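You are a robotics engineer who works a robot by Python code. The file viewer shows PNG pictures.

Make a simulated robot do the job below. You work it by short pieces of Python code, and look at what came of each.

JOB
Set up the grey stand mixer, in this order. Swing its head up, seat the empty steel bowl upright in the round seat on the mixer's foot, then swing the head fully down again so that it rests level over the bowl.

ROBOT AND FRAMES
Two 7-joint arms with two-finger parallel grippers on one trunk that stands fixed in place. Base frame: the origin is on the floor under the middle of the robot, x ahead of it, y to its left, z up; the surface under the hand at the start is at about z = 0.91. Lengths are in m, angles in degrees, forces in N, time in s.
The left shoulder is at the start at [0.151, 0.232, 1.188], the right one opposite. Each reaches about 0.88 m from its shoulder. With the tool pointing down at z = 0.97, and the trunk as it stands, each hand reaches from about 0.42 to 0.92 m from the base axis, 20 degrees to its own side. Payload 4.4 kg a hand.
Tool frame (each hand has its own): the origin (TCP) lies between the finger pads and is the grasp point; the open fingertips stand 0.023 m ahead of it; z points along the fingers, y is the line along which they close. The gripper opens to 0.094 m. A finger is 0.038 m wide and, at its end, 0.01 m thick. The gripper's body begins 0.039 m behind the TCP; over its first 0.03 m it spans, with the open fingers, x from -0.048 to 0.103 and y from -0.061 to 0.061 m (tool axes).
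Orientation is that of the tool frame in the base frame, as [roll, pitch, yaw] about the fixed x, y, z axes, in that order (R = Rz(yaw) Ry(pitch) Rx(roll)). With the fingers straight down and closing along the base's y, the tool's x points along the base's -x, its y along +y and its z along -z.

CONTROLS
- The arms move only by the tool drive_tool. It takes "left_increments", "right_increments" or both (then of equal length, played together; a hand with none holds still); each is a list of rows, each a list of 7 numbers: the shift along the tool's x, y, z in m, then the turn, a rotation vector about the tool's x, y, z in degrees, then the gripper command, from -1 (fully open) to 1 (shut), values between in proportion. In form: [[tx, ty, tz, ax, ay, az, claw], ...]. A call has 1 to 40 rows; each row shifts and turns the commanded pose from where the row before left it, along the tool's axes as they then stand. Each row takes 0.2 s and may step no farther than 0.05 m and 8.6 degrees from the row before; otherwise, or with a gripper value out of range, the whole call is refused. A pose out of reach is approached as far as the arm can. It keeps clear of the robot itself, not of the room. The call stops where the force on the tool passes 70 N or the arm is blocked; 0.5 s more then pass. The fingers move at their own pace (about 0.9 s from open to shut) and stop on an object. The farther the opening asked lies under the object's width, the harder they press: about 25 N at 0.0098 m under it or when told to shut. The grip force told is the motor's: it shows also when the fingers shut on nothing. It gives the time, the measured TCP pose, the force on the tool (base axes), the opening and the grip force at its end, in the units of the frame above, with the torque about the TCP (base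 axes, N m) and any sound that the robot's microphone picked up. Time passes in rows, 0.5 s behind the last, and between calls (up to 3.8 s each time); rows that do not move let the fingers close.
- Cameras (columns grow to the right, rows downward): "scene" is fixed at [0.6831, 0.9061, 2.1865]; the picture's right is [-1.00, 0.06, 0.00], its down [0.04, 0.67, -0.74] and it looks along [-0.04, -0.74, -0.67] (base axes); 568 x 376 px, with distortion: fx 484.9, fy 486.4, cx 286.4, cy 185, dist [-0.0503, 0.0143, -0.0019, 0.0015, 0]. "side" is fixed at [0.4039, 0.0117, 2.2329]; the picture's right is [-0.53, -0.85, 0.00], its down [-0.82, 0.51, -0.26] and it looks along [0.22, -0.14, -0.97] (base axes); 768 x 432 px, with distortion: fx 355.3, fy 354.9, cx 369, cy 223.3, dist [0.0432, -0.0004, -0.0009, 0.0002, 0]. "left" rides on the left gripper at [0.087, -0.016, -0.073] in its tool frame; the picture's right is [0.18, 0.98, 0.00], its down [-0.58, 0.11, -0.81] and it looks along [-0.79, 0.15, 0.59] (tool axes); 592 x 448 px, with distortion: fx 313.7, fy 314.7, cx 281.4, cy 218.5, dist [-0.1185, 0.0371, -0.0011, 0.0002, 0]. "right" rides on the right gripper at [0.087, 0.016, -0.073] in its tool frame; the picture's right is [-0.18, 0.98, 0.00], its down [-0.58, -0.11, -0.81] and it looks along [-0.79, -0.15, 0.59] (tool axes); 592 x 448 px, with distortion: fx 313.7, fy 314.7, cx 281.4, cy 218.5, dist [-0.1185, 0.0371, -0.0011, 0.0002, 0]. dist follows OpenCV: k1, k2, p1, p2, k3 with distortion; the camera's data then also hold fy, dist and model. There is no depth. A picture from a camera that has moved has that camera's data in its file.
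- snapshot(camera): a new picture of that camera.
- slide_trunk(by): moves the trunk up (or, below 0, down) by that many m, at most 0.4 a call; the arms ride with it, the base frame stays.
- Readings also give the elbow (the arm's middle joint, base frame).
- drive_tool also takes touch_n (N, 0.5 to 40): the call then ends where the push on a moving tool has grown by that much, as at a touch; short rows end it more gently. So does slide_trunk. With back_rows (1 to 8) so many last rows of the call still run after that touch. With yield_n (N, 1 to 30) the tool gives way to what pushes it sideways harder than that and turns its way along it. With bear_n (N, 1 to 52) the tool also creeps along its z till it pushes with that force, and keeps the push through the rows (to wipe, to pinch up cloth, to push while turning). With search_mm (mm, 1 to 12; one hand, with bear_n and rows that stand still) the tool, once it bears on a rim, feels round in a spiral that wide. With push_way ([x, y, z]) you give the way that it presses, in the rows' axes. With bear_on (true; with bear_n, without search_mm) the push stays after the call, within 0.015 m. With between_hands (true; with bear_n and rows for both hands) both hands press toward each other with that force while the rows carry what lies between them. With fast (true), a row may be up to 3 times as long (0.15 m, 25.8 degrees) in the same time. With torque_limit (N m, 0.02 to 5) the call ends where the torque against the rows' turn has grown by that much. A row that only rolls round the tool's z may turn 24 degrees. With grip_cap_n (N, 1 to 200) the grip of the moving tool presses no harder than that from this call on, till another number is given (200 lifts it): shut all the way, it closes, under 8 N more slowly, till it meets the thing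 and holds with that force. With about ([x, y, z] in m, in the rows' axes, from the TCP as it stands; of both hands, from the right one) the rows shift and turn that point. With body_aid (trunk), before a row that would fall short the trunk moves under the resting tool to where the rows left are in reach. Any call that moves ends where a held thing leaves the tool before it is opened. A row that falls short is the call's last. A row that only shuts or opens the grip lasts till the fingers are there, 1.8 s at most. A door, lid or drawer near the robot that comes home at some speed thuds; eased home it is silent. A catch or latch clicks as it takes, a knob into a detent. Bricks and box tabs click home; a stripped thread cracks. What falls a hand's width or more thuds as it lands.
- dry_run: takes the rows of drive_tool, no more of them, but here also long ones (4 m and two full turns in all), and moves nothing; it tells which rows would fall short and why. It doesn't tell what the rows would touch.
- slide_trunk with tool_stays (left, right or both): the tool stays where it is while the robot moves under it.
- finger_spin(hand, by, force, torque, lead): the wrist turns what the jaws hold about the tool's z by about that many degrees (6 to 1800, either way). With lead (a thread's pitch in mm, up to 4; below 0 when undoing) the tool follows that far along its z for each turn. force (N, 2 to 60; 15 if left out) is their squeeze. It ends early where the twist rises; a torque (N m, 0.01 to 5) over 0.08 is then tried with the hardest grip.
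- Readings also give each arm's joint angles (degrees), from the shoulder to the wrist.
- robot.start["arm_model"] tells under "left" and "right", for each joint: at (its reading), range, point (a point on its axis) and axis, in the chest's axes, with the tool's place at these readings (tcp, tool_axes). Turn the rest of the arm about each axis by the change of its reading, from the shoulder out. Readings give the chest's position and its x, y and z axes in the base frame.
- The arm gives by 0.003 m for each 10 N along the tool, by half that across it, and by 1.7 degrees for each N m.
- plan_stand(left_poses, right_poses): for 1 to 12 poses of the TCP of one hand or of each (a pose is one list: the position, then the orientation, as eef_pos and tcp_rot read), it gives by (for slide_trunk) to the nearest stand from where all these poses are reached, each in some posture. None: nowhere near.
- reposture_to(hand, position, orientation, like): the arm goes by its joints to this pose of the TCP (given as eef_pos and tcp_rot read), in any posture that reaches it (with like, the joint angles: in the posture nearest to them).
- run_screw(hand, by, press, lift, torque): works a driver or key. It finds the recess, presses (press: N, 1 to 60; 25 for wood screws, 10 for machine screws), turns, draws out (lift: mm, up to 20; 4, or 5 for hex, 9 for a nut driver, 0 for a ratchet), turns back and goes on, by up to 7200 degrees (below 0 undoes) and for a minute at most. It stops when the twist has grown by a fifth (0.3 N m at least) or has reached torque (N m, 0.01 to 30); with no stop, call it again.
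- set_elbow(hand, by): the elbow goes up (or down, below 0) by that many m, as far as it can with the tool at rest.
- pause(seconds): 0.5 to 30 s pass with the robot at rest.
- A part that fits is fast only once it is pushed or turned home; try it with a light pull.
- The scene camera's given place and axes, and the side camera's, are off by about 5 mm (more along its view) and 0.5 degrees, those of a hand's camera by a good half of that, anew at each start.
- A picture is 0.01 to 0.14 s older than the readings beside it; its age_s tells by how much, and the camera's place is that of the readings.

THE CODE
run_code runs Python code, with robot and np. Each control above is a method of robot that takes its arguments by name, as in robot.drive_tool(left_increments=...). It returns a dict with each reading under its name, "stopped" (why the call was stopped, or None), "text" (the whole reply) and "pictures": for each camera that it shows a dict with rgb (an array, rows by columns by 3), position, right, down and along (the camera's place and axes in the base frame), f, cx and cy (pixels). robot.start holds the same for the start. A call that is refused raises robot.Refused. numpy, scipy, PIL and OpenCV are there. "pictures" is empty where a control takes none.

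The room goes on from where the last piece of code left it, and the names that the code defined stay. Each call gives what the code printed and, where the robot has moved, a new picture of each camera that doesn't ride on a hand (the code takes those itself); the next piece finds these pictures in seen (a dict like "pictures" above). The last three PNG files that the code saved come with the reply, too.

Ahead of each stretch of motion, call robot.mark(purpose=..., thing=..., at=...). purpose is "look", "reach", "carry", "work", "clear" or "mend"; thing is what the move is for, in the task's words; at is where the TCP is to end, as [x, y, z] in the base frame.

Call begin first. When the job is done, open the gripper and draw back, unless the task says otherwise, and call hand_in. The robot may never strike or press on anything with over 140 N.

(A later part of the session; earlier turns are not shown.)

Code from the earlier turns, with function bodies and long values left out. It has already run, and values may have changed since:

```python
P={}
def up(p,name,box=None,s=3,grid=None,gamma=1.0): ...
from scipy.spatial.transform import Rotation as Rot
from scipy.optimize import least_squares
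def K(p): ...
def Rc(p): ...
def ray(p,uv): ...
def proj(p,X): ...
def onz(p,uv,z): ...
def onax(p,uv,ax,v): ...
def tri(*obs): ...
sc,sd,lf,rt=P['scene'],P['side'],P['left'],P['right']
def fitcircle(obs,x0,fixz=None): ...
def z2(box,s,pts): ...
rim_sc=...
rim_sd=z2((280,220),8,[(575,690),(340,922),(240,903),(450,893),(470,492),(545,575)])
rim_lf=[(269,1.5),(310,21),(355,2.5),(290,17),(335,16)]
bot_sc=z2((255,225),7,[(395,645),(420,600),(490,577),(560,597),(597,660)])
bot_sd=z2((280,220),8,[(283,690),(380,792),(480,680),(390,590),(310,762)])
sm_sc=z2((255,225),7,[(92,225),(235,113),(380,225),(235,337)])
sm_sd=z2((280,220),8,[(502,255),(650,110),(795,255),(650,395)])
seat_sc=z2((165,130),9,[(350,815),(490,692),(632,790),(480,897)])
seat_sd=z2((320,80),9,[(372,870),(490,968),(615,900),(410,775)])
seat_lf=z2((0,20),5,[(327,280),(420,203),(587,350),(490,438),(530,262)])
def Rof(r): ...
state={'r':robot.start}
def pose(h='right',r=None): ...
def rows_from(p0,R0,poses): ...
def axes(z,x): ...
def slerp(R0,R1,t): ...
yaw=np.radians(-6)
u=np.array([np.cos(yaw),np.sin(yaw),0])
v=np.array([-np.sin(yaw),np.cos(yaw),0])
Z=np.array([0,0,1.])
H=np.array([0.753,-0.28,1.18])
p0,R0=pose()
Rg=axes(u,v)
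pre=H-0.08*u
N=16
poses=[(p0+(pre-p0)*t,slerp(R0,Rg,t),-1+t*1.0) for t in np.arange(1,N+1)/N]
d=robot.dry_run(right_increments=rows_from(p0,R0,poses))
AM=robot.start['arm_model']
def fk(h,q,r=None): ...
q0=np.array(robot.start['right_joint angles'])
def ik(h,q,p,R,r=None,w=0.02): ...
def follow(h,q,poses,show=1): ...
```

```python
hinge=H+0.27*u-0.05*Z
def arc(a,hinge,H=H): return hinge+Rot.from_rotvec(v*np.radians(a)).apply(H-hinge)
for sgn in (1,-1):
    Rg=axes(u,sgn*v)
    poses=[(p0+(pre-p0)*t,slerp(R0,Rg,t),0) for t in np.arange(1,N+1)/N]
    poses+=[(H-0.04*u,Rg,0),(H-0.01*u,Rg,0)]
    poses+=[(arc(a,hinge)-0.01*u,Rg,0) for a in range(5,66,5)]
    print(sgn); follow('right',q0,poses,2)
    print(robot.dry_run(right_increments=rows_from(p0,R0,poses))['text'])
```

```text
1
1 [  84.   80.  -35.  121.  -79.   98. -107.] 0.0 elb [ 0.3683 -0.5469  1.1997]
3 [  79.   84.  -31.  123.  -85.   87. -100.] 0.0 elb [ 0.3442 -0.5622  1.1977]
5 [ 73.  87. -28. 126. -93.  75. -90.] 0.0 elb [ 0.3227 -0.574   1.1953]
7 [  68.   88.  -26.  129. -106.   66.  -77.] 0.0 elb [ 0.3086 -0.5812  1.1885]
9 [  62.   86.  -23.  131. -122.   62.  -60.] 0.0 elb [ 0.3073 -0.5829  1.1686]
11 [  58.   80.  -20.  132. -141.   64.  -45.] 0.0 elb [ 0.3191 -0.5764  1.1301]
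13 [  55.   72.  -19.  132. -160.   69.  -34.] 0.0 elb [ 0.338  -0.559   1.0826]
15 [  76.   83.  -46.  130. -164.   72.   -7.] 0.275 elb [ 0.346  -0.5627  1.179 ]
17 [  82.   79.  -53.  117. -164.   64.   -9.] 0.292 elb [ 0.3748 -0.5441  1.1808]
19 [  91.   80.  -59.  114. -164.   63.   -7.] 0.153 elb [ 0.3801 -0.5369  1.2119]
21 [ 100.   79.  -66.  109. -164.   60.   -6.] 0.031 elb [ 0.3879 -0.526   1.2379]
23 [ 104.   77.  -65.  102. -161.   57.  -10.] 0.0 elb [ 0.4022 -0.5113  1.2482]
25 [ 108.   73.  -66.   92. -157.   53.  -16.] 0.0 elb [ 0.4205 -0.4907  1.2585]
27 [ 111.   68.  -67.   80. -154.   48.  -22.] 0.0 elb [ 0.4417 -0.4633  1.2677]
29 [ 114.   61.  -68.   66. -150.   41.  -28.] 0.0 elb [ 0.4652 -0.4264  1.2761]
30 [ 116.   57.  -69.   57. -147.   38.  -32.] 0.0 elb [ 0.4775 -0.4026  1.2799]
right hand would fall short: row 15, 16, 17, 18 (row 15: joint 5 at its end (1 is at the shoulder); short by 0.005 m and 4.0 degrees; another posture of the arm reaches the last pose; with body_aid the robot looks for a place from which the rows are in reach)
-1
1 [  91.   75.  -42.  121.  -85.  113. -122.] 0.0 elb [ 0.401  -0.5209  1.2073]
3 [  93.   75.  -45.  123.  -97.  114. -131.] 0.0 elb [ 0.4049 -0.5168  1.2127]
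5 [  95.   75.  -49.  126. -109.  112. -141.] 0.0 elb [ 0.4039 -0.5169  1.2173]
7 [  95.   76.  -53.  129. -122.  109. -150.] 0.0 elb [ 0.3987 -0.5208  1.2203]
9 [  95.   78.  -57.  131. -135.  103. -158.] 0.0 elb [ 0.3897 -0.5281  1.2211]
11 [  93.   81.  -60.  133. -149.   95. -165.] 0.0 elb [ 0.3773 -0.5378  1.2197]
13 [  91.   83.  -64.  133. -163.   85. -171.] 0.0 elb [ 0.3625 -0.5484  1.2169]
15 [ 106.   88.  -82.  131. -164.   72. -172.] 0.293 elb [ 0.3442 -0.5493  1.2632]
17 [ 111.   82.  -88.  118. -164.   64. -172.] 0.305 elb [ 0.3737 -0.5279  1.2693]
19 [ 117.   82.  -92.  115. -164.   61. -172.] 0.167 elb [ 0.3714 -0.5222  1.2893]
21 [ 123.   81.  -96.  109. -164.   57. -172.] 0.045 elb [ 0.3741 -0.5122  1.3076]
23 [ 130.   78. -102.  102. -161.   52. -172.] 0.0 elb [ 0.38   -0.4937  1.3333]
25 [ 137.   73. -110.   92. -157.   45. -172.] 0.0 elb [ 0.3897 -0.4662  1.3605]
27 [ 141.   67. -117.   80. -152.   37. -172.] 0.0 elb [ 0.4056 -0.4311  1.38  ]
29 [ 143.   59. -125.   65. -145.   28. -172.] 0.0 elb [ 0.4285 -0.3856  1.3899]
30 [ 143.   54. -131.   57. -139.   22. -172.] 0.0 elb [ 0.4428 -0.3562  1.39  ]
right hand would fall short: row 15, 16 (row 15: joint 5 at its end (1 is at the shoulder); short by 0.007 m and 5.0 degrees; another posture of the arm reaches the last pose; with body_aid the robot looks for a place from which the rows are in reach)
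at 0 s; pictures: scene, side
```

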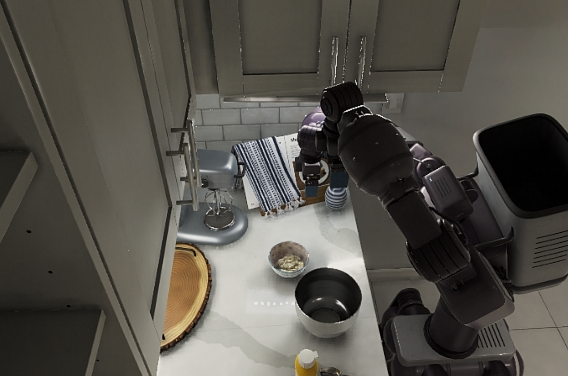

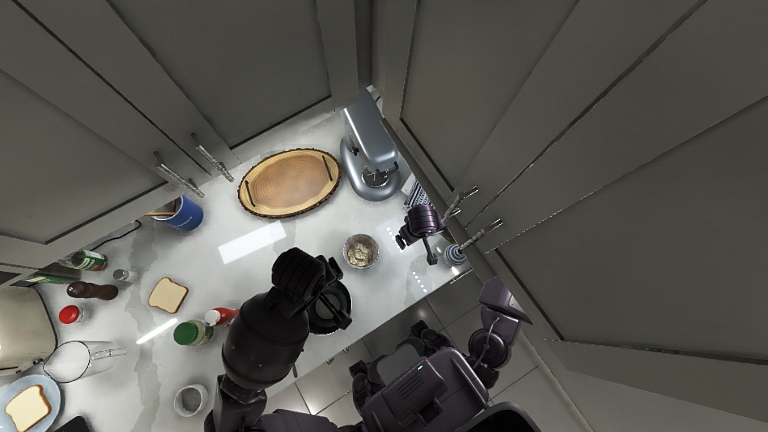

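```python
def camat(p,R,h='right'):
    s=1 if h=='right' else -1
    base=P[h]; pp,RR=pose(h,robot.start)
    c=dict(base)
    c['position']=p+R.apply(RR.inv().apply(base['position']-pp))
    for k in('right','down','along'): c[k]=R.apply(RR.inv().apply(base[k]))
    return c
def Rpitch(a): 
    a=np.radians(a); return axes(u*np.cos(a)-Z*np.sin(a),v)
Rg=Rpitch(15); zt=Rg.apply([0,0,1])
pre=H-0.075*zt
N=16
poses=[(p0+(pre-p0)*t,slerp(R0,Rg,t),-1) for t in np.arange(1,N+1)/N]
for i,(p,R,g) in enumerate(poses):
    c=camat(p,R); print(i,c['position'],np.round(proj(c,[H,hinge+0.05*v,[0.79,-0.26,1.445],[0.851,-0.292,0.95]])).tolist())
pp=poses+[(H-0.04*zt,Rg,0),(H-0.01*zt,Rg,0)]+[(arc(a,hinge)-0.01*u,Rpitch(15*(1-a/60)),0) for a in range(5,61,5)]
follow('right',q0,pp,2)
print(robot.dry_run(right_increments=rows_from(p0,R0,pp))['text'])
```

```text
0 [ 0.4632 -0.2248  1.2344] [[304.0, 346.0], [346.0, 340.0], [468.0, 1155.0], [293.0, 202.0]]
1 [ 0.4692 -0.2225  1.2318] [[322.0, 326.0], [365.0, 315.0], [515.0, 936.0], [297.0, 183.0]]
2 [ 0.476  -0.2197  1.2293] [[337.0, 305.0], [381.0, 289.0], [554.0, 803.0], [298.0, 163.0]]
3 [ 0.4834 -0.2166  1.227 ] [[349.0, 284.0], [394.0, 262.0], [589.0, 712.0], [296.0, 143.0]]
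4 [ 0.4917 -0.2131  1.225 ] [[358.0, 262.0], [404.0, 233.0], [624.0, 642.0], [292.0, 124.0]]
5 [ 0.5006 -0.2093  1.2233] [[365.0, 240.0], [412.0, 204.0], [659.0, 583.0], [285.0, 105.0]]
6 [ 0.5104 -0.2054  1.222 ] [[369.0, 218.0], [416.0, 174.0], [697.0, 531.0], [274.0, 86.0]]
7 [ 0.5208 -0.2015  1.2212] [[369.0, 197.0], [418.0, 143.0], [737.0, 483.0], [261.0, 69.0]]
8 [ 0.5319 -0.1976  1.2209] [[368.0, 176.0], [416.0, 111.0], [785.0, 436.0], [245.0, 54.0]]
9 [ 0.5437 -0.1938  1.2211] [[363.0, 156.0], [411.0, 79.0], [844.0, 388.0], [226.0, 41.0]]
10 [ 0.556  -0.1903  1.2219] [[355.0, 138.0], [402.0, 47.0], [924.0, 336.0], [205.0, 31.0]]
11 [ 0.5689 -0.187   1.2233] [[345.0, 122.0], [389.0, 14.0], [1044.0, 275.0], [182.0, 25.0]]
12 [ 0.5823 -0.1841  1.2253] [[332.0, 108.0], [372.0, -18.0], [1246.0, 191.0], [157.0, 22.0]]
13 [ 0.5961 -0.1817  1.2279] [[316.0, 98.0], [351.0, -50.0], [1626.0, 47.0], [131.0, 24.0]]
14 [ 0.6101 -0.1798  1.2311] [[299.0, 91.0], [324.0, -80.0], [2443.0, -266.0], [106.0, 31.0]]
15 [ 0.6244 -0.1784  1.2349] [[280.0, 90.0], [293.0, -110.0], [4487.0, -1126.0], [81.0, 43.0]]
1 [  85.   79.  -36.  120.  -78.  101. -107.] 0.0 elb [ 0.3739 -0.5428  1.2011]
3 [ 82.  82. -33. 121. -83.  92. -99.] 0.0 elb [ 0.3565 -0.5545  1.2002]
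5 [ 79.  84. -31. 123. -90.  83. -89.] 0.0 elb [ 0.3415 -0.5637  1.1983]
7 [ 75.  85. -29. 125. -99.  75. -77.] 0.0 elb [ 0.3316 -0.5695  1.1943]
9 [  72.   85.  -28.  126. -111.   71.  -63.] 0.0 elb [ 0.3294 -0.5714  1.1852]
11 [  70.   82.  -27.  127. -125.   71.  -48.] 0.0 elb [ 0.3367 -0.5683  1.1687]
13 [  68.   78.  -27.  128. -140.   75.  -35.] 0.0 elb [ 0.3522 -0.5591  1.1457]
15 [  68.   73.  -28.  127. -154.   80.  -24.] 0.0 elb [ 0.3726 -0.5434  1.1205]
17 [  70.   68.  -31.  115. -158.   73.  -27.] 0.0 elb [ 0.3938 -0.5246  1.1052]
19 [  75.   68.  -30.  112. -156.   73.  -30.] 0.0 elb [ 0.406  -0.5169  1.1221]
21 [  80.   66.  -31.  107. -155.   71.  -33.] 0.0 elb [ 0.4214 -0.5042  1.1389]
23 [  85.   64.  -31.   99. -155.   68.  -37.] 0.0 elb [ 0.4387 -0.4869  1.1545]
25 [  90.   61.  -32.   90. -156.   63.  -41.] 0.0 elb [ 0.457  -0.465   1.1697]
27 [  95.   57.  -34.   79. -157.   57.  -44.] 0.0 elb [ 0.4753 -0.4378  1.1854]
29 [ 101.   52.  -35.   65. -158.   48.  -48.] 0.0 elb [ 0.4932 -0.4039  1.2032]
every row is in reach
at 0 s; pictures: scene, side
```

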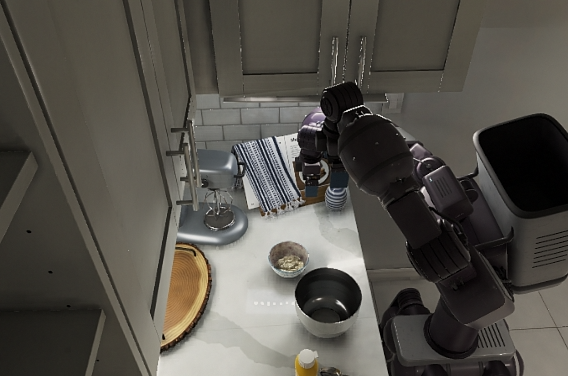

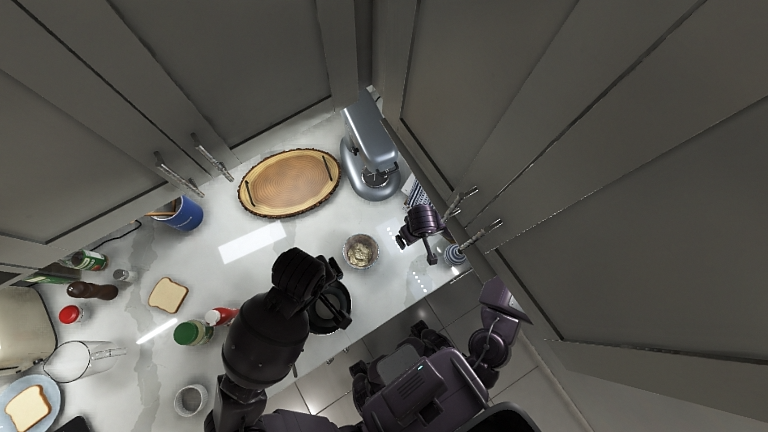

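```python
up(P['scene'],'a.png',(225,110,375,230),7,10,0.7)
up(P['right'],'b.png',(0,0,260,320),3.5,20,0.7)
A=tri((sc,(248,208.5)),(sd,(400.5,190)),(rt,(231.5,173)));print(A)
B=tri((sc,(292.5,158)),(rt,(19,154)));print(B)
```

```text
(array([ 0.7494, -0.3499,  0.9349]), [[-0.4, 0.1], [0.6, 0.4], [0.8, 0.8]])
(array([ 0.5778, -0.4749,  1.0552]), [[-0.1, 1.4], [-5.8, 3.6]])
at 0 s; pictures: a.png, b.png
```

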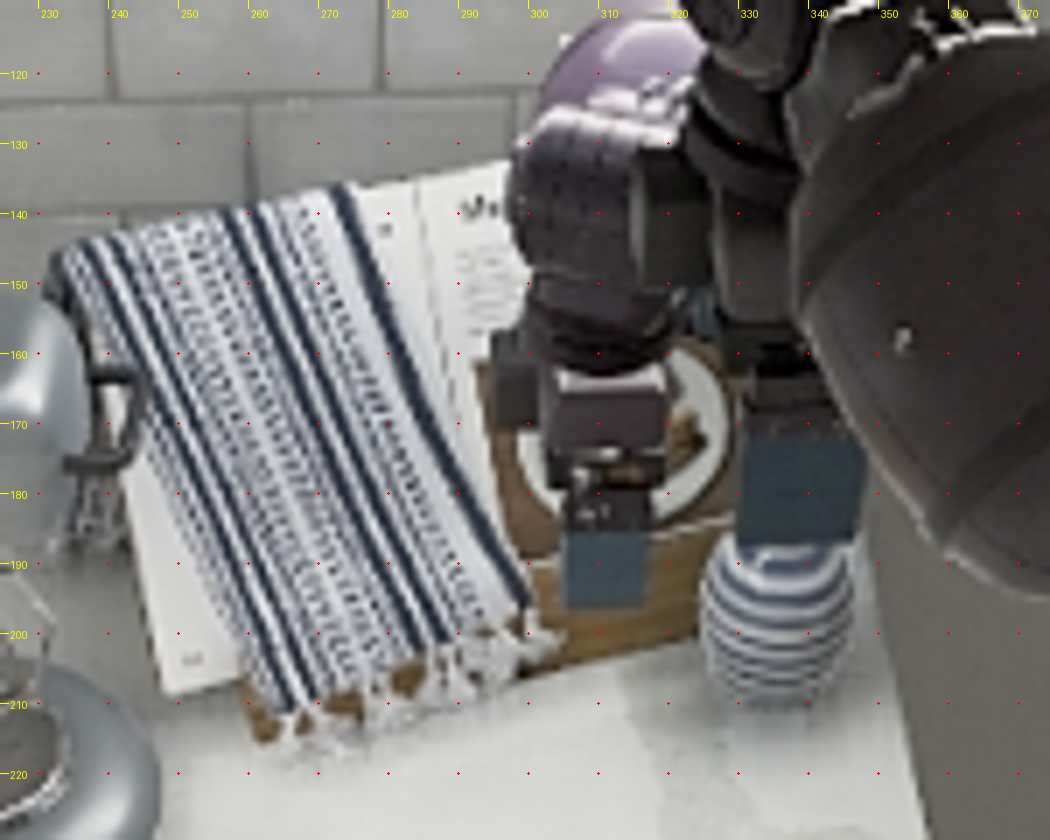

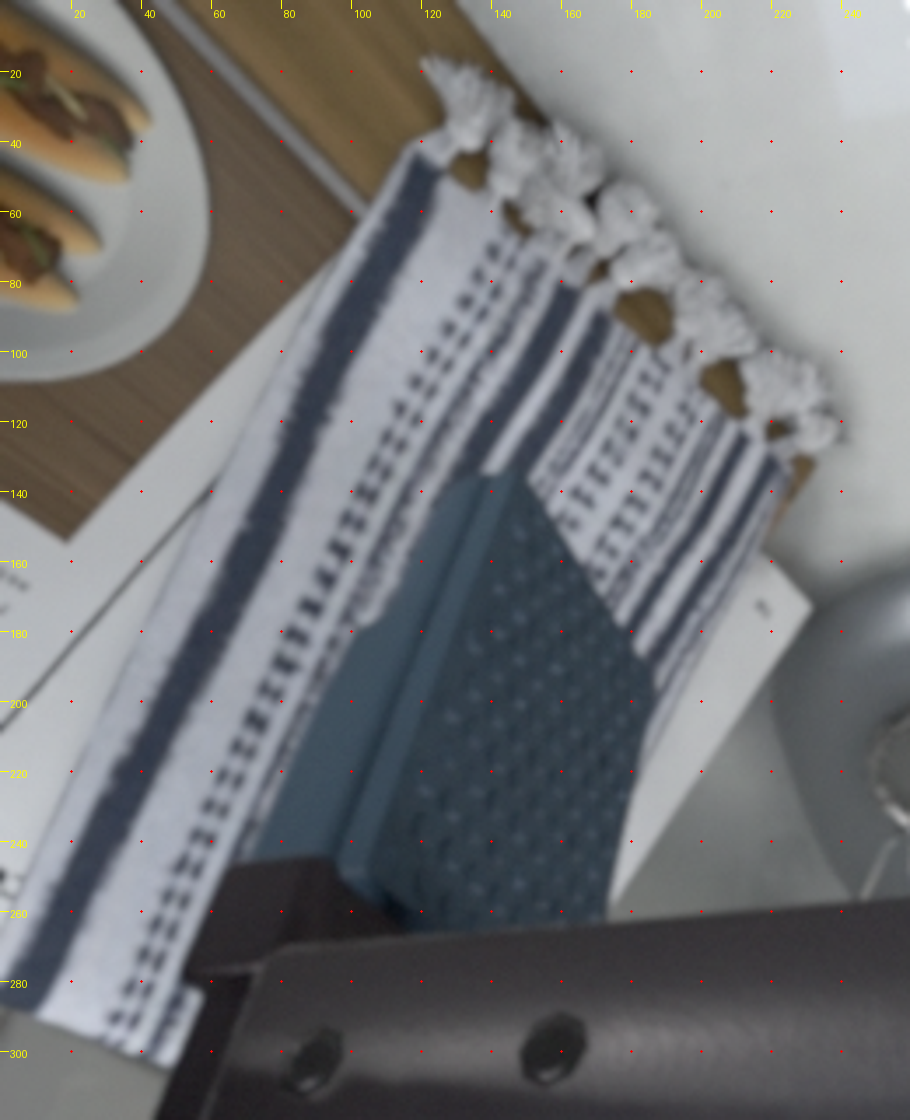

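```python
B=tri((sc,(292.3,161.3)),(rt,(19,154)));print(B)
C=tri((sc,(272.8,136)),(rt,(5,287)));print(C)
D=tri((sc,(299,195.5)),(rt,(122,46)));print(D)
print(onz(sc,(297,132.5),C[0][2]),onz(sc,(235,144),C[0][2]))
print(onz(sc,(328,184),0.945),onz(sc,(300,189.5),0.945))
```

```text
(array([ 0.5785, -0.4715,  1.0502]), [[0.0, -0.2], [1.0, -0.6]])
(array([ 0.6478, -0.5099,  1.1373]), [[-0.1, 0.4], [-1.8, 0.9]])
(array([ 0.5571, -0.3981,  0.9432]), [[0.2, 0.2], [-0.3, 0.9]])
[ 0.5582 -0.528   1.1373] [ 0.7831 -0.4729  1.1373]
[ 0.4423 -0.4539  0.945 ] [ 0.5515 -0.4297  0.945 ]
at 0 s; pictures: none, as the robot has not moved
```

```python
def ike(h,q,p,R,ez,r=None):
    rg=np.array(AM[h]['range']); q=np.clip(q,rg[:,0]+.01,rg[:,1]-.01); Rm=R.as_matrix()
    def f(x):
        a,b,pts=fk(h,x,r); return np.r_[(a-p)*10,Rot.from_matrix(b@Rm.T).as_rotvec()*2,(pts[3,2]-ez)*1]
    s=least_squares(f,q,bounds=(rg[:,0],rg[:,1])); return s.x,np.linalg.norm(s.fun[:6])
for pit in (15,20,25,30):
    Rg=Rpitch(pit); zt=Rg.apply([0,0,1])
    for dd in (0.075,0.01):
        q,e=ike('right',np.array([80,80,-40,125,-140,75,-20.]),H-dd*zt,Rg,1.25); print(pit,dd,np.round(q),round(e,3),fk('right',q)[2][3])
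for a,pit in ((15,15),(30,10),(45,5),(60,0),(60,-8),(70,-8)):
    q,e=ike('right',np.array([100,70,-60,90,-150,55,-20.]),arc(a,hinge)-0.01*u,Rpitch(pit),1.27); print(a,pit,arc(a,hinge),np.round(q),round(e,3),fk('right',q)[2][3])
Rg=Rpitch(25); zt=Rg.apply([0,0,1]); pre=H-0.075*zt
poses=[(p0+(pre-p0)*t,slerp(R0,Rg,t),-1) for t in np.arange(1,N+1)/N]
for i,(p,R,g) in enumerate(poses):
    c=camat(p,R); print(i,c['position'],np.round(proj(c,[H,hinge+0.05*v,[0.851,-0.292,0.95]])).tolist())
```

```text
15 0.075 [ 100.   87.  -70.  128. -152.   70.   -3.] 0.0 [ 0.3449 -0.5525  1.25  ]
15 0.01 [ 104.   82.  -78.  117. -155.   62.   -2.] 0.0 [ 0.3731 -0.5341  1.25  ]
20 0.075 [  99.   87.  -66.  126. -143.   71.   -8.] 0.0 [ 0.3476 -0.5509  1.25  ]
20 0.01 [ 103.   82.  -75.  115. -147.   63.   -7.] 0.0 [ 0.3745 -0.5331  1.25  ]
25 0.075 [  99.   86.  -63.  123. -136.   72.  -13.] 0.0 [ 0.352  -0.5482  1.25  ]
25 0.01 [ 103.   82.  -73.  114. -139.   64.  -12.] 0.0 [ 0.3769 -0.5313  1.25  ]
30 0.075 [ 100.   85.  -60.  121. -129.   74.  -18.] 0.0 [ 0.358  -0.5444  1.25  ]
30 0.01 [ 103.   81.  -71.  112. -133.   66.  -17.] 0.0 [ 0.3804 -0.5287  1.25  ]
15 15 [ 0.775  -0.2823  1.2482] [ 109.   81.  -75.  110. -145.   61.  -11.] 0.0 [ 0.379  -0.5236  1.27  ]
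30 10 [ 0.8138 -0.2864  1.3083] [ 110.   77.  -70.   99. -146.   58.  -18.] 0.0 [ 0.4006 -0.5057  1.27  ]
45 5 [ 0.8668 -0.292   1.3563] [ 111.   70.  -66.   85. -148.   52.  -24.] 0.0 [ 0.4315 -0.4746  1.27  ]
60 0 [ 0.9303 -0.2986  1.3888] [ 113.   61.  -65.   66. -150.   42.  -30.] 0.0 [ 0.4674 -0.426   1.27  ]
60 -8 [ 0.9303 -0.2986  1.3888] [ 113.   62.  -70.   67. -164.   38.  -14.] 0.003 [ 0.4633 -0.4319  1.2711]
70 -8 [ 0.9764 -0.3035  1.4008] [ 115.   53.  -68.   49. -161.   29.  -23.] 0.0 [ 0.4912 -0.3807  1.27  ]
0 [ 0.4642 -0.224   1.2359] [[305.0, 346.0], [348.0, 342.0], [295.0, 203.0]]
1 [ 0.4712 -0.2209  1.2348] [[324.0, 327.0], [369.0, 319.0], [301.0, 185.0]]
2 [ 0.479  -0.2176  1.2339] [[340.0, 307.0], [387.0, 294.0], [305.0, 166.0]]
3 [ 0.4874 -0.214   1.2332] [[353.0, 286.0], [403.0, 268.0], [306.0, 146.0]]
4 [ 0.4966 -0.2102  1.2329] [[363.0, 265.0], [416.0, 241.0], [304.0, 127.0]]
5 [ 0.5065 -0.2063  1.2328] [[371.0, 243.0], [426.0, 212.0], [300.0, 107.0]]
6 [ 0.517  -0.2023  1.2332] [[376.0, 221.0], [434.0, 182.0], [292.0, 89.0]]
7 [ 0.5283 -0.1985  1.234 ] [[377.0, 199.0], [439.0, 151.0], [282.0, 71.0]]
8 [ 0.5401 -0.1948  1.2353] [[376.0, 178.0], [441.0, 119.0], [269.0, 54.0]]
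9 [ 0.5526 -0.1914  1.237 ] [[371.0, 157.0], [439.0, 86.0], [253.0, 40.0]]
10 [ 0.5656 -0.1883  1.2393] [[363.0, 138.0], [434.0, 52.0], [234.0, 27.0]]
11 [ 0.579  -0.1855  1.242 ] [[352.0, 122.0], [425.0, 17.0], [213.0, 18.0]]
12 [ 0.5928 -0.1832  1.2453] [[338.0, 108.0], [412.0, -18.0], [191.0, 13.0]]
13 [ 0.607  -0.1814  1.2491] [[321.0, 97.0], [394.0, -53.0], [167.0, 11.0]]
14 [ 0.6214 -0.1802  1.2534] [[301.0, 91.0], [371.0, -87.0], [143.0, 15.0]]
15 [ 0.6359 -0.1796  1.2582] [[280.0, 90.0], [343.0, -122.0], [119.0, 22.0]]
at 0 s; pictures: none, as the robot has not moved
```

```python
def show(r,h='right'):
    state['r']=r
    print({k:r[k] for k in r if k.startswith(h) or k in('stopped','time','chest position') or 'sound' in k})
    extra=[l for l in r['text'].split('\n') if not l.startswith(('left_','right_','time','chest','trunk'))]
    if extra: print(extra)
Rg=Rpitch(20); zt=Rg.apply([0,0,1]); pre=H-0.06*zt
t=0.54
pm=p0+(pre-p0)*t+np.array([0,0.02,0]); Rm=slerp(R0,Rg,t)
q,e=ike('right',np.array([90,84,-50,122,-110,80,-65.]),pm,Rm,1.25); print(q,e)
for s in np.linspace(0,1,5):
    a,b,pts=fk('right',q0+(q-q0)*s); print(a,pts[3],pts[5])
robot.mark(purpose='reach',thing="handle of the mixer's head",at=(H-0.008*zt).tolist())
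r=robot.reposture_to(hand='right',position=pm.tolist(),orientation=Rm.as_euler('xyz',degrees=True).tolist(),like=q.tolist()); show(r)
def snap(c): return robot.snapshot(camera=c)['pictures'][c]
r1=snap('right'); up(r1,'a.png',None,2,20,0.7)
```

```text
[ 96.4334  88.5476 -55.4492 123.8532 -99.2742  67.6595 -68.4558] 1.125171225061845e-12
[ 0.5455 -0.2435  1.1627] [ 0.3922 -0.5291  1.2008] [ 0.5456 -0.2434  1.3247]
[ 0.568  -0.2387  1.1611] [ 0.3796 -0.5368  1.2149] [ 0.5411 -0.2484  1.3205]
[ 0.5905 -0.2372  1.1644] [ 0.3658 -0.5442  1.2278] [ 0.5365 -0.2552  1.316 ]
[ 0.6108 -0.238   1.1722] [ 0.3509 -0.5513  1.2396] [ 0.5317 -0.2639  1.3112]
[ 0.6273 -0.2402  1.1838] [ 0.335 -0.558  1.25 ] [ 0.5266 -0.2741  1.306 ]
{'stopped': None, 'time': 1.8, 'right_eef_pos': [0.627, -0.2407, 1.1836], 'right_tcp_rot': [141.7, 16.0, 127.5], 'right_force': [-0.3, -1.1, 0.1], 'right_wrist_torque': [0.0, -0.01, -0.02], 'right_grip_width': 0.094, 'right_finger_force': 0.1, 'right_joint angles': [94.8, 88.1, -53.0, 124.1, -99.8, 68.8, -68.1], 'right_elbow': [0.3366, -0.5563, 1.244], 'chest position': [0.1138, 0.0013, 1.158]}
at 2 s; pictures: scene, side, a.png
```

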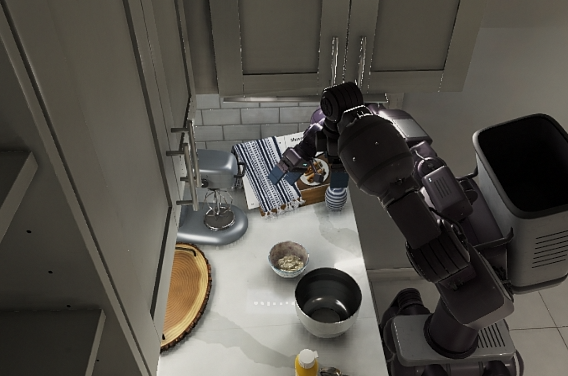

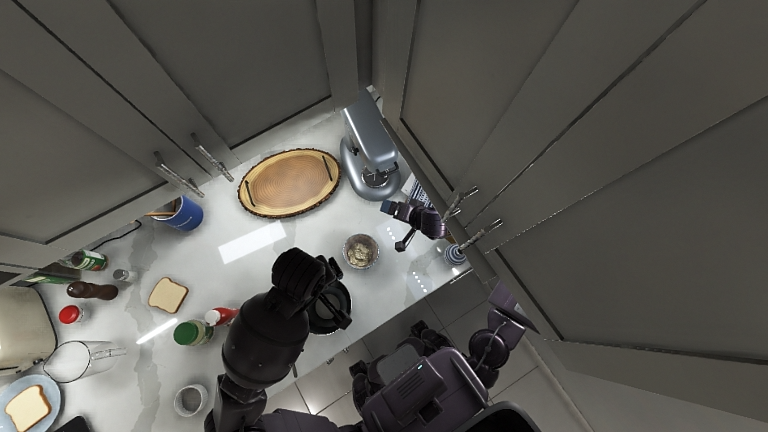

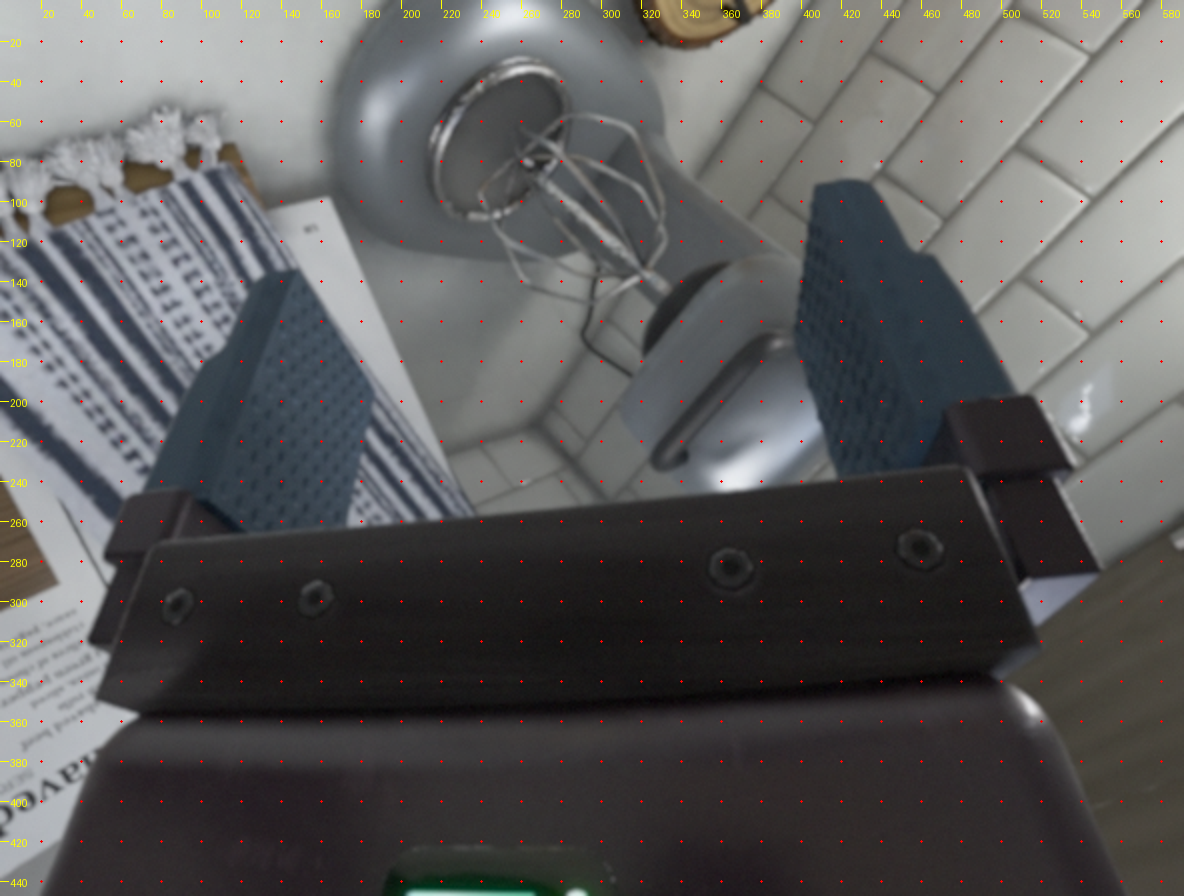

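```python
print('handle +y corner',tri((sc,(242.5,175.5)),(sd,(380,175.3)),(lf,(43,113)),(r1,(378,176))))
print('handle -y corner',tri((sc,(244.5,163.5)),(sd,(397.3,168)),(lf,(2,105)),(r1,(330,229))))
def gcmd(w): return 1-2*w/0.094
def line(p0,R0,p1,R1,g0,g1,n,ease=False):
    ts=np.arange(1,n+1)/n
    if ease: ts=0.5*ts+0.5*(3*ts**2-2*ts**3)
    return [(p0+(np.array(p1)-p0)*t,slerp(R0,R1,t),g0+(g1-g0)*t) for t in ts]
p,R=pose()
poses=line(p,R,pre,Rg,-1,gcmd(0.045),8)
print(robot.dry_run(right_increments=rows_from(p,R,poses))['text'])
follow('right',np.array(state['r']['right_joint angles']),poses,2)
r=robot.drive_tool(right_increments=rows_from(p,R,poses)); show(r)
r2=snap('right'); up(r2,'a.png',None,2,20,0.7)
```

```text
handle +y corner (array([ 0.757 , -0.2519,  1.1781]), [[-1.5, 0.6], [0.7, 1.7], [-2.9, 0.9], [2.0, -1.1]])
handle -y corner (array([ 0.7509, -0.3106,  1.1775]), [[-1.4, 0.7], [-0.1, 1.5], [-4.0, 0.2], [0.5, 1.1]])
every row is in reach
1 [  92.   89.  -52.  125. -110.   66.  -55.] 0.0 elb [ 0.3344 -0.5612  1.2407]
3 [  90.   88.  -52.  125. -122.   65.  -40.] 0.0 elb [ 0.3384 -0.5607  1.2326]
5 [  88.   86.  -51.  125. -134.   68.  -26.] 0.0 elb [ 0.3487 -0.5571  1.221 ]
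7 [  87.   82.  -50.  124. -145.   73.  -14.] 0.0 elb [ 0.3639 -0.5498  1.2069]
{'stopped': None, 'time': 3.9, 'right_eef_pos': [0.6983, -0.2728, 1.2013], 'right_tcp_rot': [109.9, -0.1, 84.6], 'right_force': [-0.6, -0.4, 0.1], 'right_wrist_torque': [-0.01, -0.03, 0.02], 'right_grip_width': 0.0444, 'right_finger_force': 0.1, 'right_joint angles': [86.5, 82.0, -50.0, 123.2, -144.9, 73.1, -14.7], 'right_elbow': [0.3648, -0.552, 1.2091], "right joints allow a turn about the tool's z of": [230.0, -170.0], 'chest position': [0.1135, 0.0013, 1.1581]}
["right joints allow a turn about the tool's z of: [230.0, -170.0]"]
at 4 s; pictures: scene, side, a.png
```

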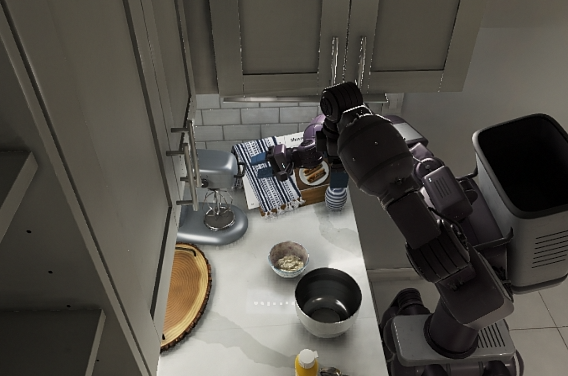

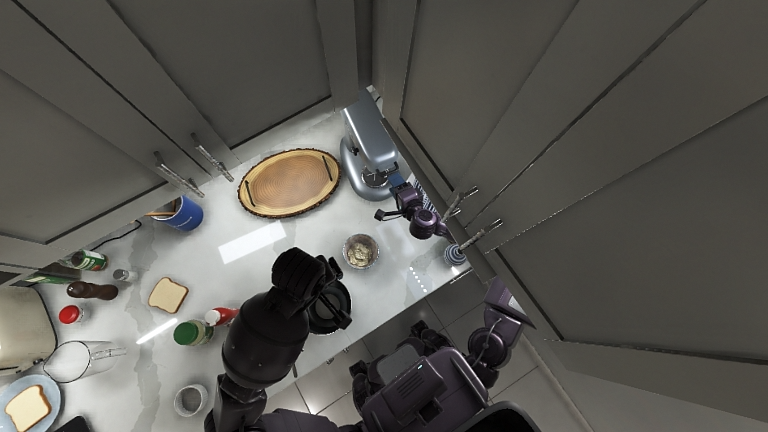

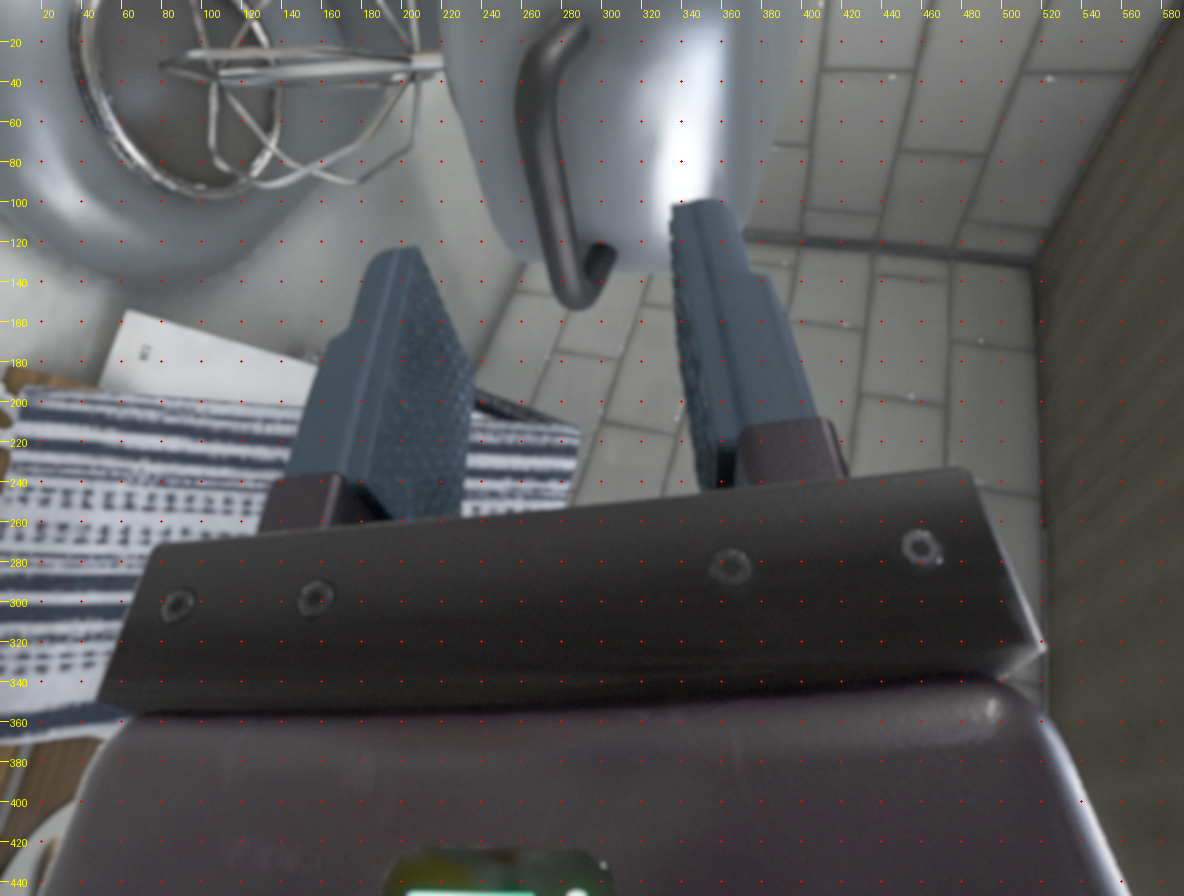

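```python
print('+y',tri((sc,(242.5,175.5)),(sd,(380,175.3)),(r1,(378,176)),(r2,(268,42))))
print('-y',tri((sc,(244.5,163.5)),(sd,(397.3,168)),(r1,(330,229)),(r2,(287,146))))
print('-y',tri((r1,(331,228)),(r2,(287,146))))
print('-y root',tri((sc,(236.5,163)),(sd,(394.7,162)),(r2,(301,126))))
print('+y root',tri((sc,(234.3,175.5)),(sd,(376.7,169.3)),(r2,(286,10))))
# bar line = intersection of two planes
def plane(p,a,b):
    o,d1=ray(p,a);_,d2=ray(p,b);n=np.cross(d1,d2);n/=np.linalg.norm(n);return n,n@o
pl=[plane(r2,(268,70),(281,130)),plane(r1,(368,184),(337,219)),plane(sd,(382,174.8),(396,168.8)),plane(lf,(8,105.5),(38,112.5))]
for y in(-0.26,-0.28,-0.30):
    A=np.array([[n[0],n[2]] for n,d in pl]);b=np.array([d-n[1]*y for n,d in pl]);x=np.linalg.lstsq(A,b,rcond=None)[0];print(y,x,A@x-b)
print('whisk tip',tri((r1,(267,82)),(r2,(106,35)),(sc,(217,213)),(lf,(88,88))))
print('paper',tri((r1,(164.5,98)),(r2,(63,154.5)),(rt,(231.5,173))))
print('corner floor',onz(r1,(268,212),0.91))
c=onz(r1,(268,212),0.91); print('corner top',onax(r2,(516,130),0,c[0]),onax(r2,(516,130),1,c[1]))
print('column',onz(r1,(312,69),0.945),onz(lf,(112,131),0.945),onz(sc,(183,224),0.945))
up(r1,'a.png',(200,10,430,250),4,10,0.7); up(r2,'b.png',(0,0,400,180),3,20,0.7)
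up(seen['scene'],'c.png',(165,100,385,250),5,10,0.7)
```

```text
+y (array([ 0.7574, -0.2518,  1.1793]), [[-1.6, 0.3], [0.7, 1.4], [3.5, -0.2], [1.7, 7.6]])
-y (array([ 0.7515, -0.3112,  1.1778]), [[-1.6, 0.6], [-0.0, 1.2], [0.6, 1.6], [2.2, 6.0]])
-y (array([ 0.7558, -0.3116,  1.1753]), [[-0.1, -0.6], [0.7, 0.4]])
-y root (array([ 0.775 , -0.3164,  1.1781]), [[-0.8, 0.2], [-0.0, 0.7], [2.0, 3.2]])
+y root (array([ 0.7815, -0.2509,  1.1816]), [[-1.1, 0.3], [-0.3, 1.3], [5.2, 7.9]])
-0.26 [0.7611 1.1739] [0.0001 0.001  0.0014 0.0022]
-0.28 [0.7584 1.1738] [0.0002 0.001  0.0015 0.0024]
-0.3 [0.7558 1.1737] [0.0003 0.001  0.0017 0.0026]
whisk tip (array([ 0.8501, -0.2886,  0.9732]), [[-1.1, -2.9], [4.8, 0.7], [1.2, 1.5], [-2.0, 2.1]])
paper (array([ 0.7533, -0.3509,  0.9275]), [[-0.1, 0.2], [2.4, 0.9], [1.4, -1.0]])
corner floor [ 1.1873 -0.691   0.91  ]
corner top [ 1.1873 -0.6819  1.4425] [ 1.1971 -0.691   1.4462]
column [ 0.9742 -0.2718  0.945 ] [ 0.9791 -0.2714  0.945 ] [ 0.9757 -0.2768  0.945 ]
at 4 s; pictures: a.png, b.png, c.png
```

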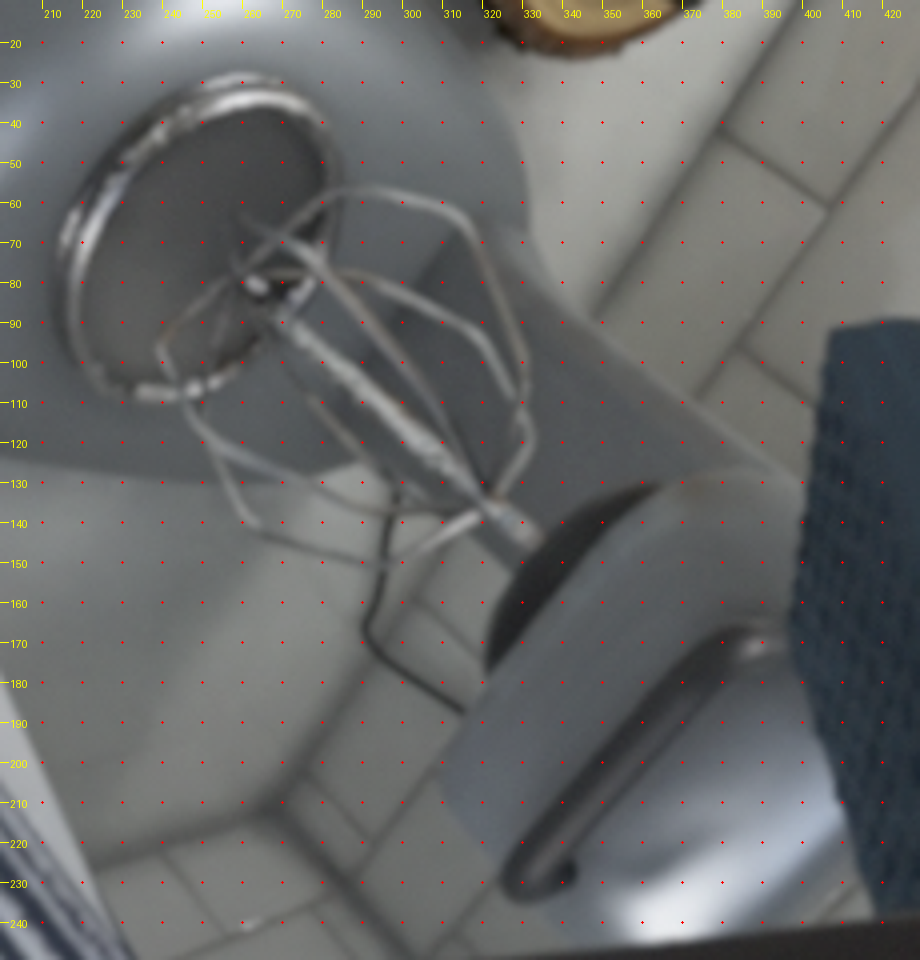

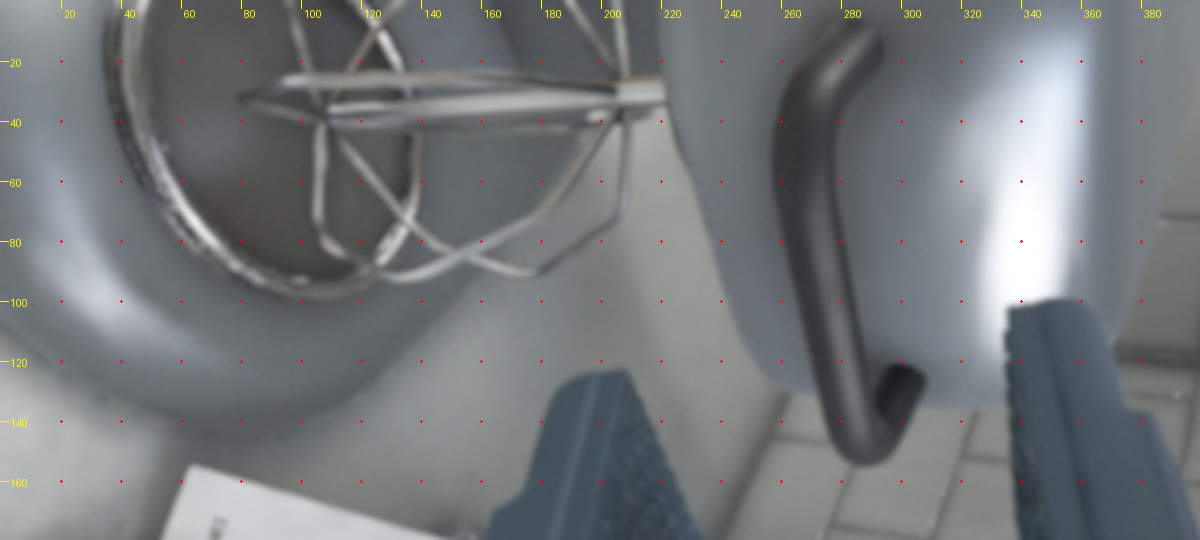

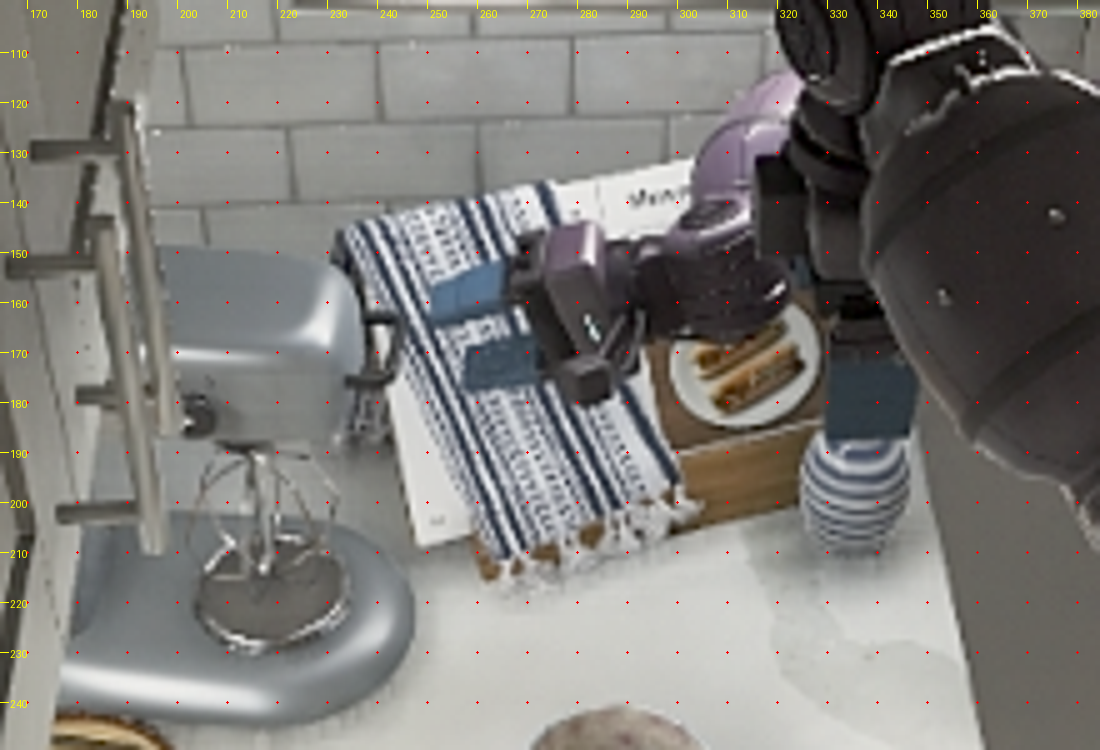

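```python
H=np.array([0.758,-0.281,1.174])
Rg=Rpitch(20); zt=Rg.apply([0,0,1])
qc=np.array(state['r']['right_joint angles'])
pa=H-0.033*zt
q,e=ike('right',qc,pa,Rg,1.26); print(q,e)
for s in np.linspace(0,1,5):
    a,b,pts=fk('right',qc+(q-qc)*s); print(a,pts[3])
robot.mark(purpose='reach',thing="handle of the mixer's head",at=(H-0.010*zt).tolist())
r=robot.reposture_to(hand='right',position=pa.tolist(),orientation=Rg.as_euler('xyz',degrees=True).tolist(),like=q.tolist()); show(r)
p,R=pose()
poses=[(H-0.025*zt,Rg,gcmd(0.028)),(H-0.017*zt,Rg,gcmd(0.028)),(H-0.010*zt,Rg,gcmd(0.028))]
r=robot.drive_tool(right_increments=rows_from(p,R,poses),touch_n=5); show(r)
r3=snap('right'); up(r3,'a.png',(100,0,500,300),3,20,0.7)
print(proj(r3,[H,H+0.02*v,H-0.02*v]))
```

```text
[ 105.9297   84.3187  -77.9529  118.8325 -146.7162   63.8695   -5.0027] 2.7578428340866617e-11
[ 0.6983 -0.2715  1.2026] [ 0.3658 -0.5485  1.2059]
[ 0.7063 -0.2687  1.1978] [ 0.3677 -0.5452  1.2197]
[ 0.7138 -0.2689  1.1933] [ 0.3683 -0.5422  1.2335]
[ 0.7208 -0.2719  1.1891] [ 0.3675 -0.5396  1.2469]
[ 0.7272 -0.2778  1.1853] [ 0.3655 -0.5373  1.26  ]
{'stopped': None, 'time': 5.3, 'right_eef_pos': [0.7275, -0.2783, 1.1851], 'right_tcp_rot': [109.9, 0.0, 83.9], 'right_force': [-0.3, -0.2, 0.0], 'right_wrist_torque': [-0.01, 0.0, -0.01], 'right_grip_width': 0.0444, 'right_finger_force': 0.1, 'right_joint angles': [102.2, 83.5, -73.7, 118.5, -147.0, 64.9, -6.5], 'right_elbow': [0.3694, -0.5375, 1.2499], 'chest position': [0.1121, -0.0005, 1.1585]}
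{'stopped': None, 'time': 6.8, 'right_eef_pos': [0.7486, -0.2802, 1.1766], 'right_tcp_rot': [109.9, 0.0, 83.9], 'right_force': [-0.3, 0.1, -0.8], 'right_wrist_torque': [0.0, -0.03, 0.0], 'right_grip_width': 0.0276, 'right_finger_force': 0.0, 'right_joint angles': [101.2, 81.3, -73.7, 114.5, -148.0, 63.0, -7.3], 'right_elbow': [0.379, -0.5326, 1.2413], "right joints allow a turn about the tool's z of": [220.0, -200.0], 'chest position': [0.1123, -0.0004, 1.1585]}
["right joints allow a turn about the tool's z of: [220.0, -200.0]"]
[[281.9037 181.7758]
 [271.3443 142.6015]
 [290.0943 212.2525]]
at 7 s; pictures: scene, side, a.png
```

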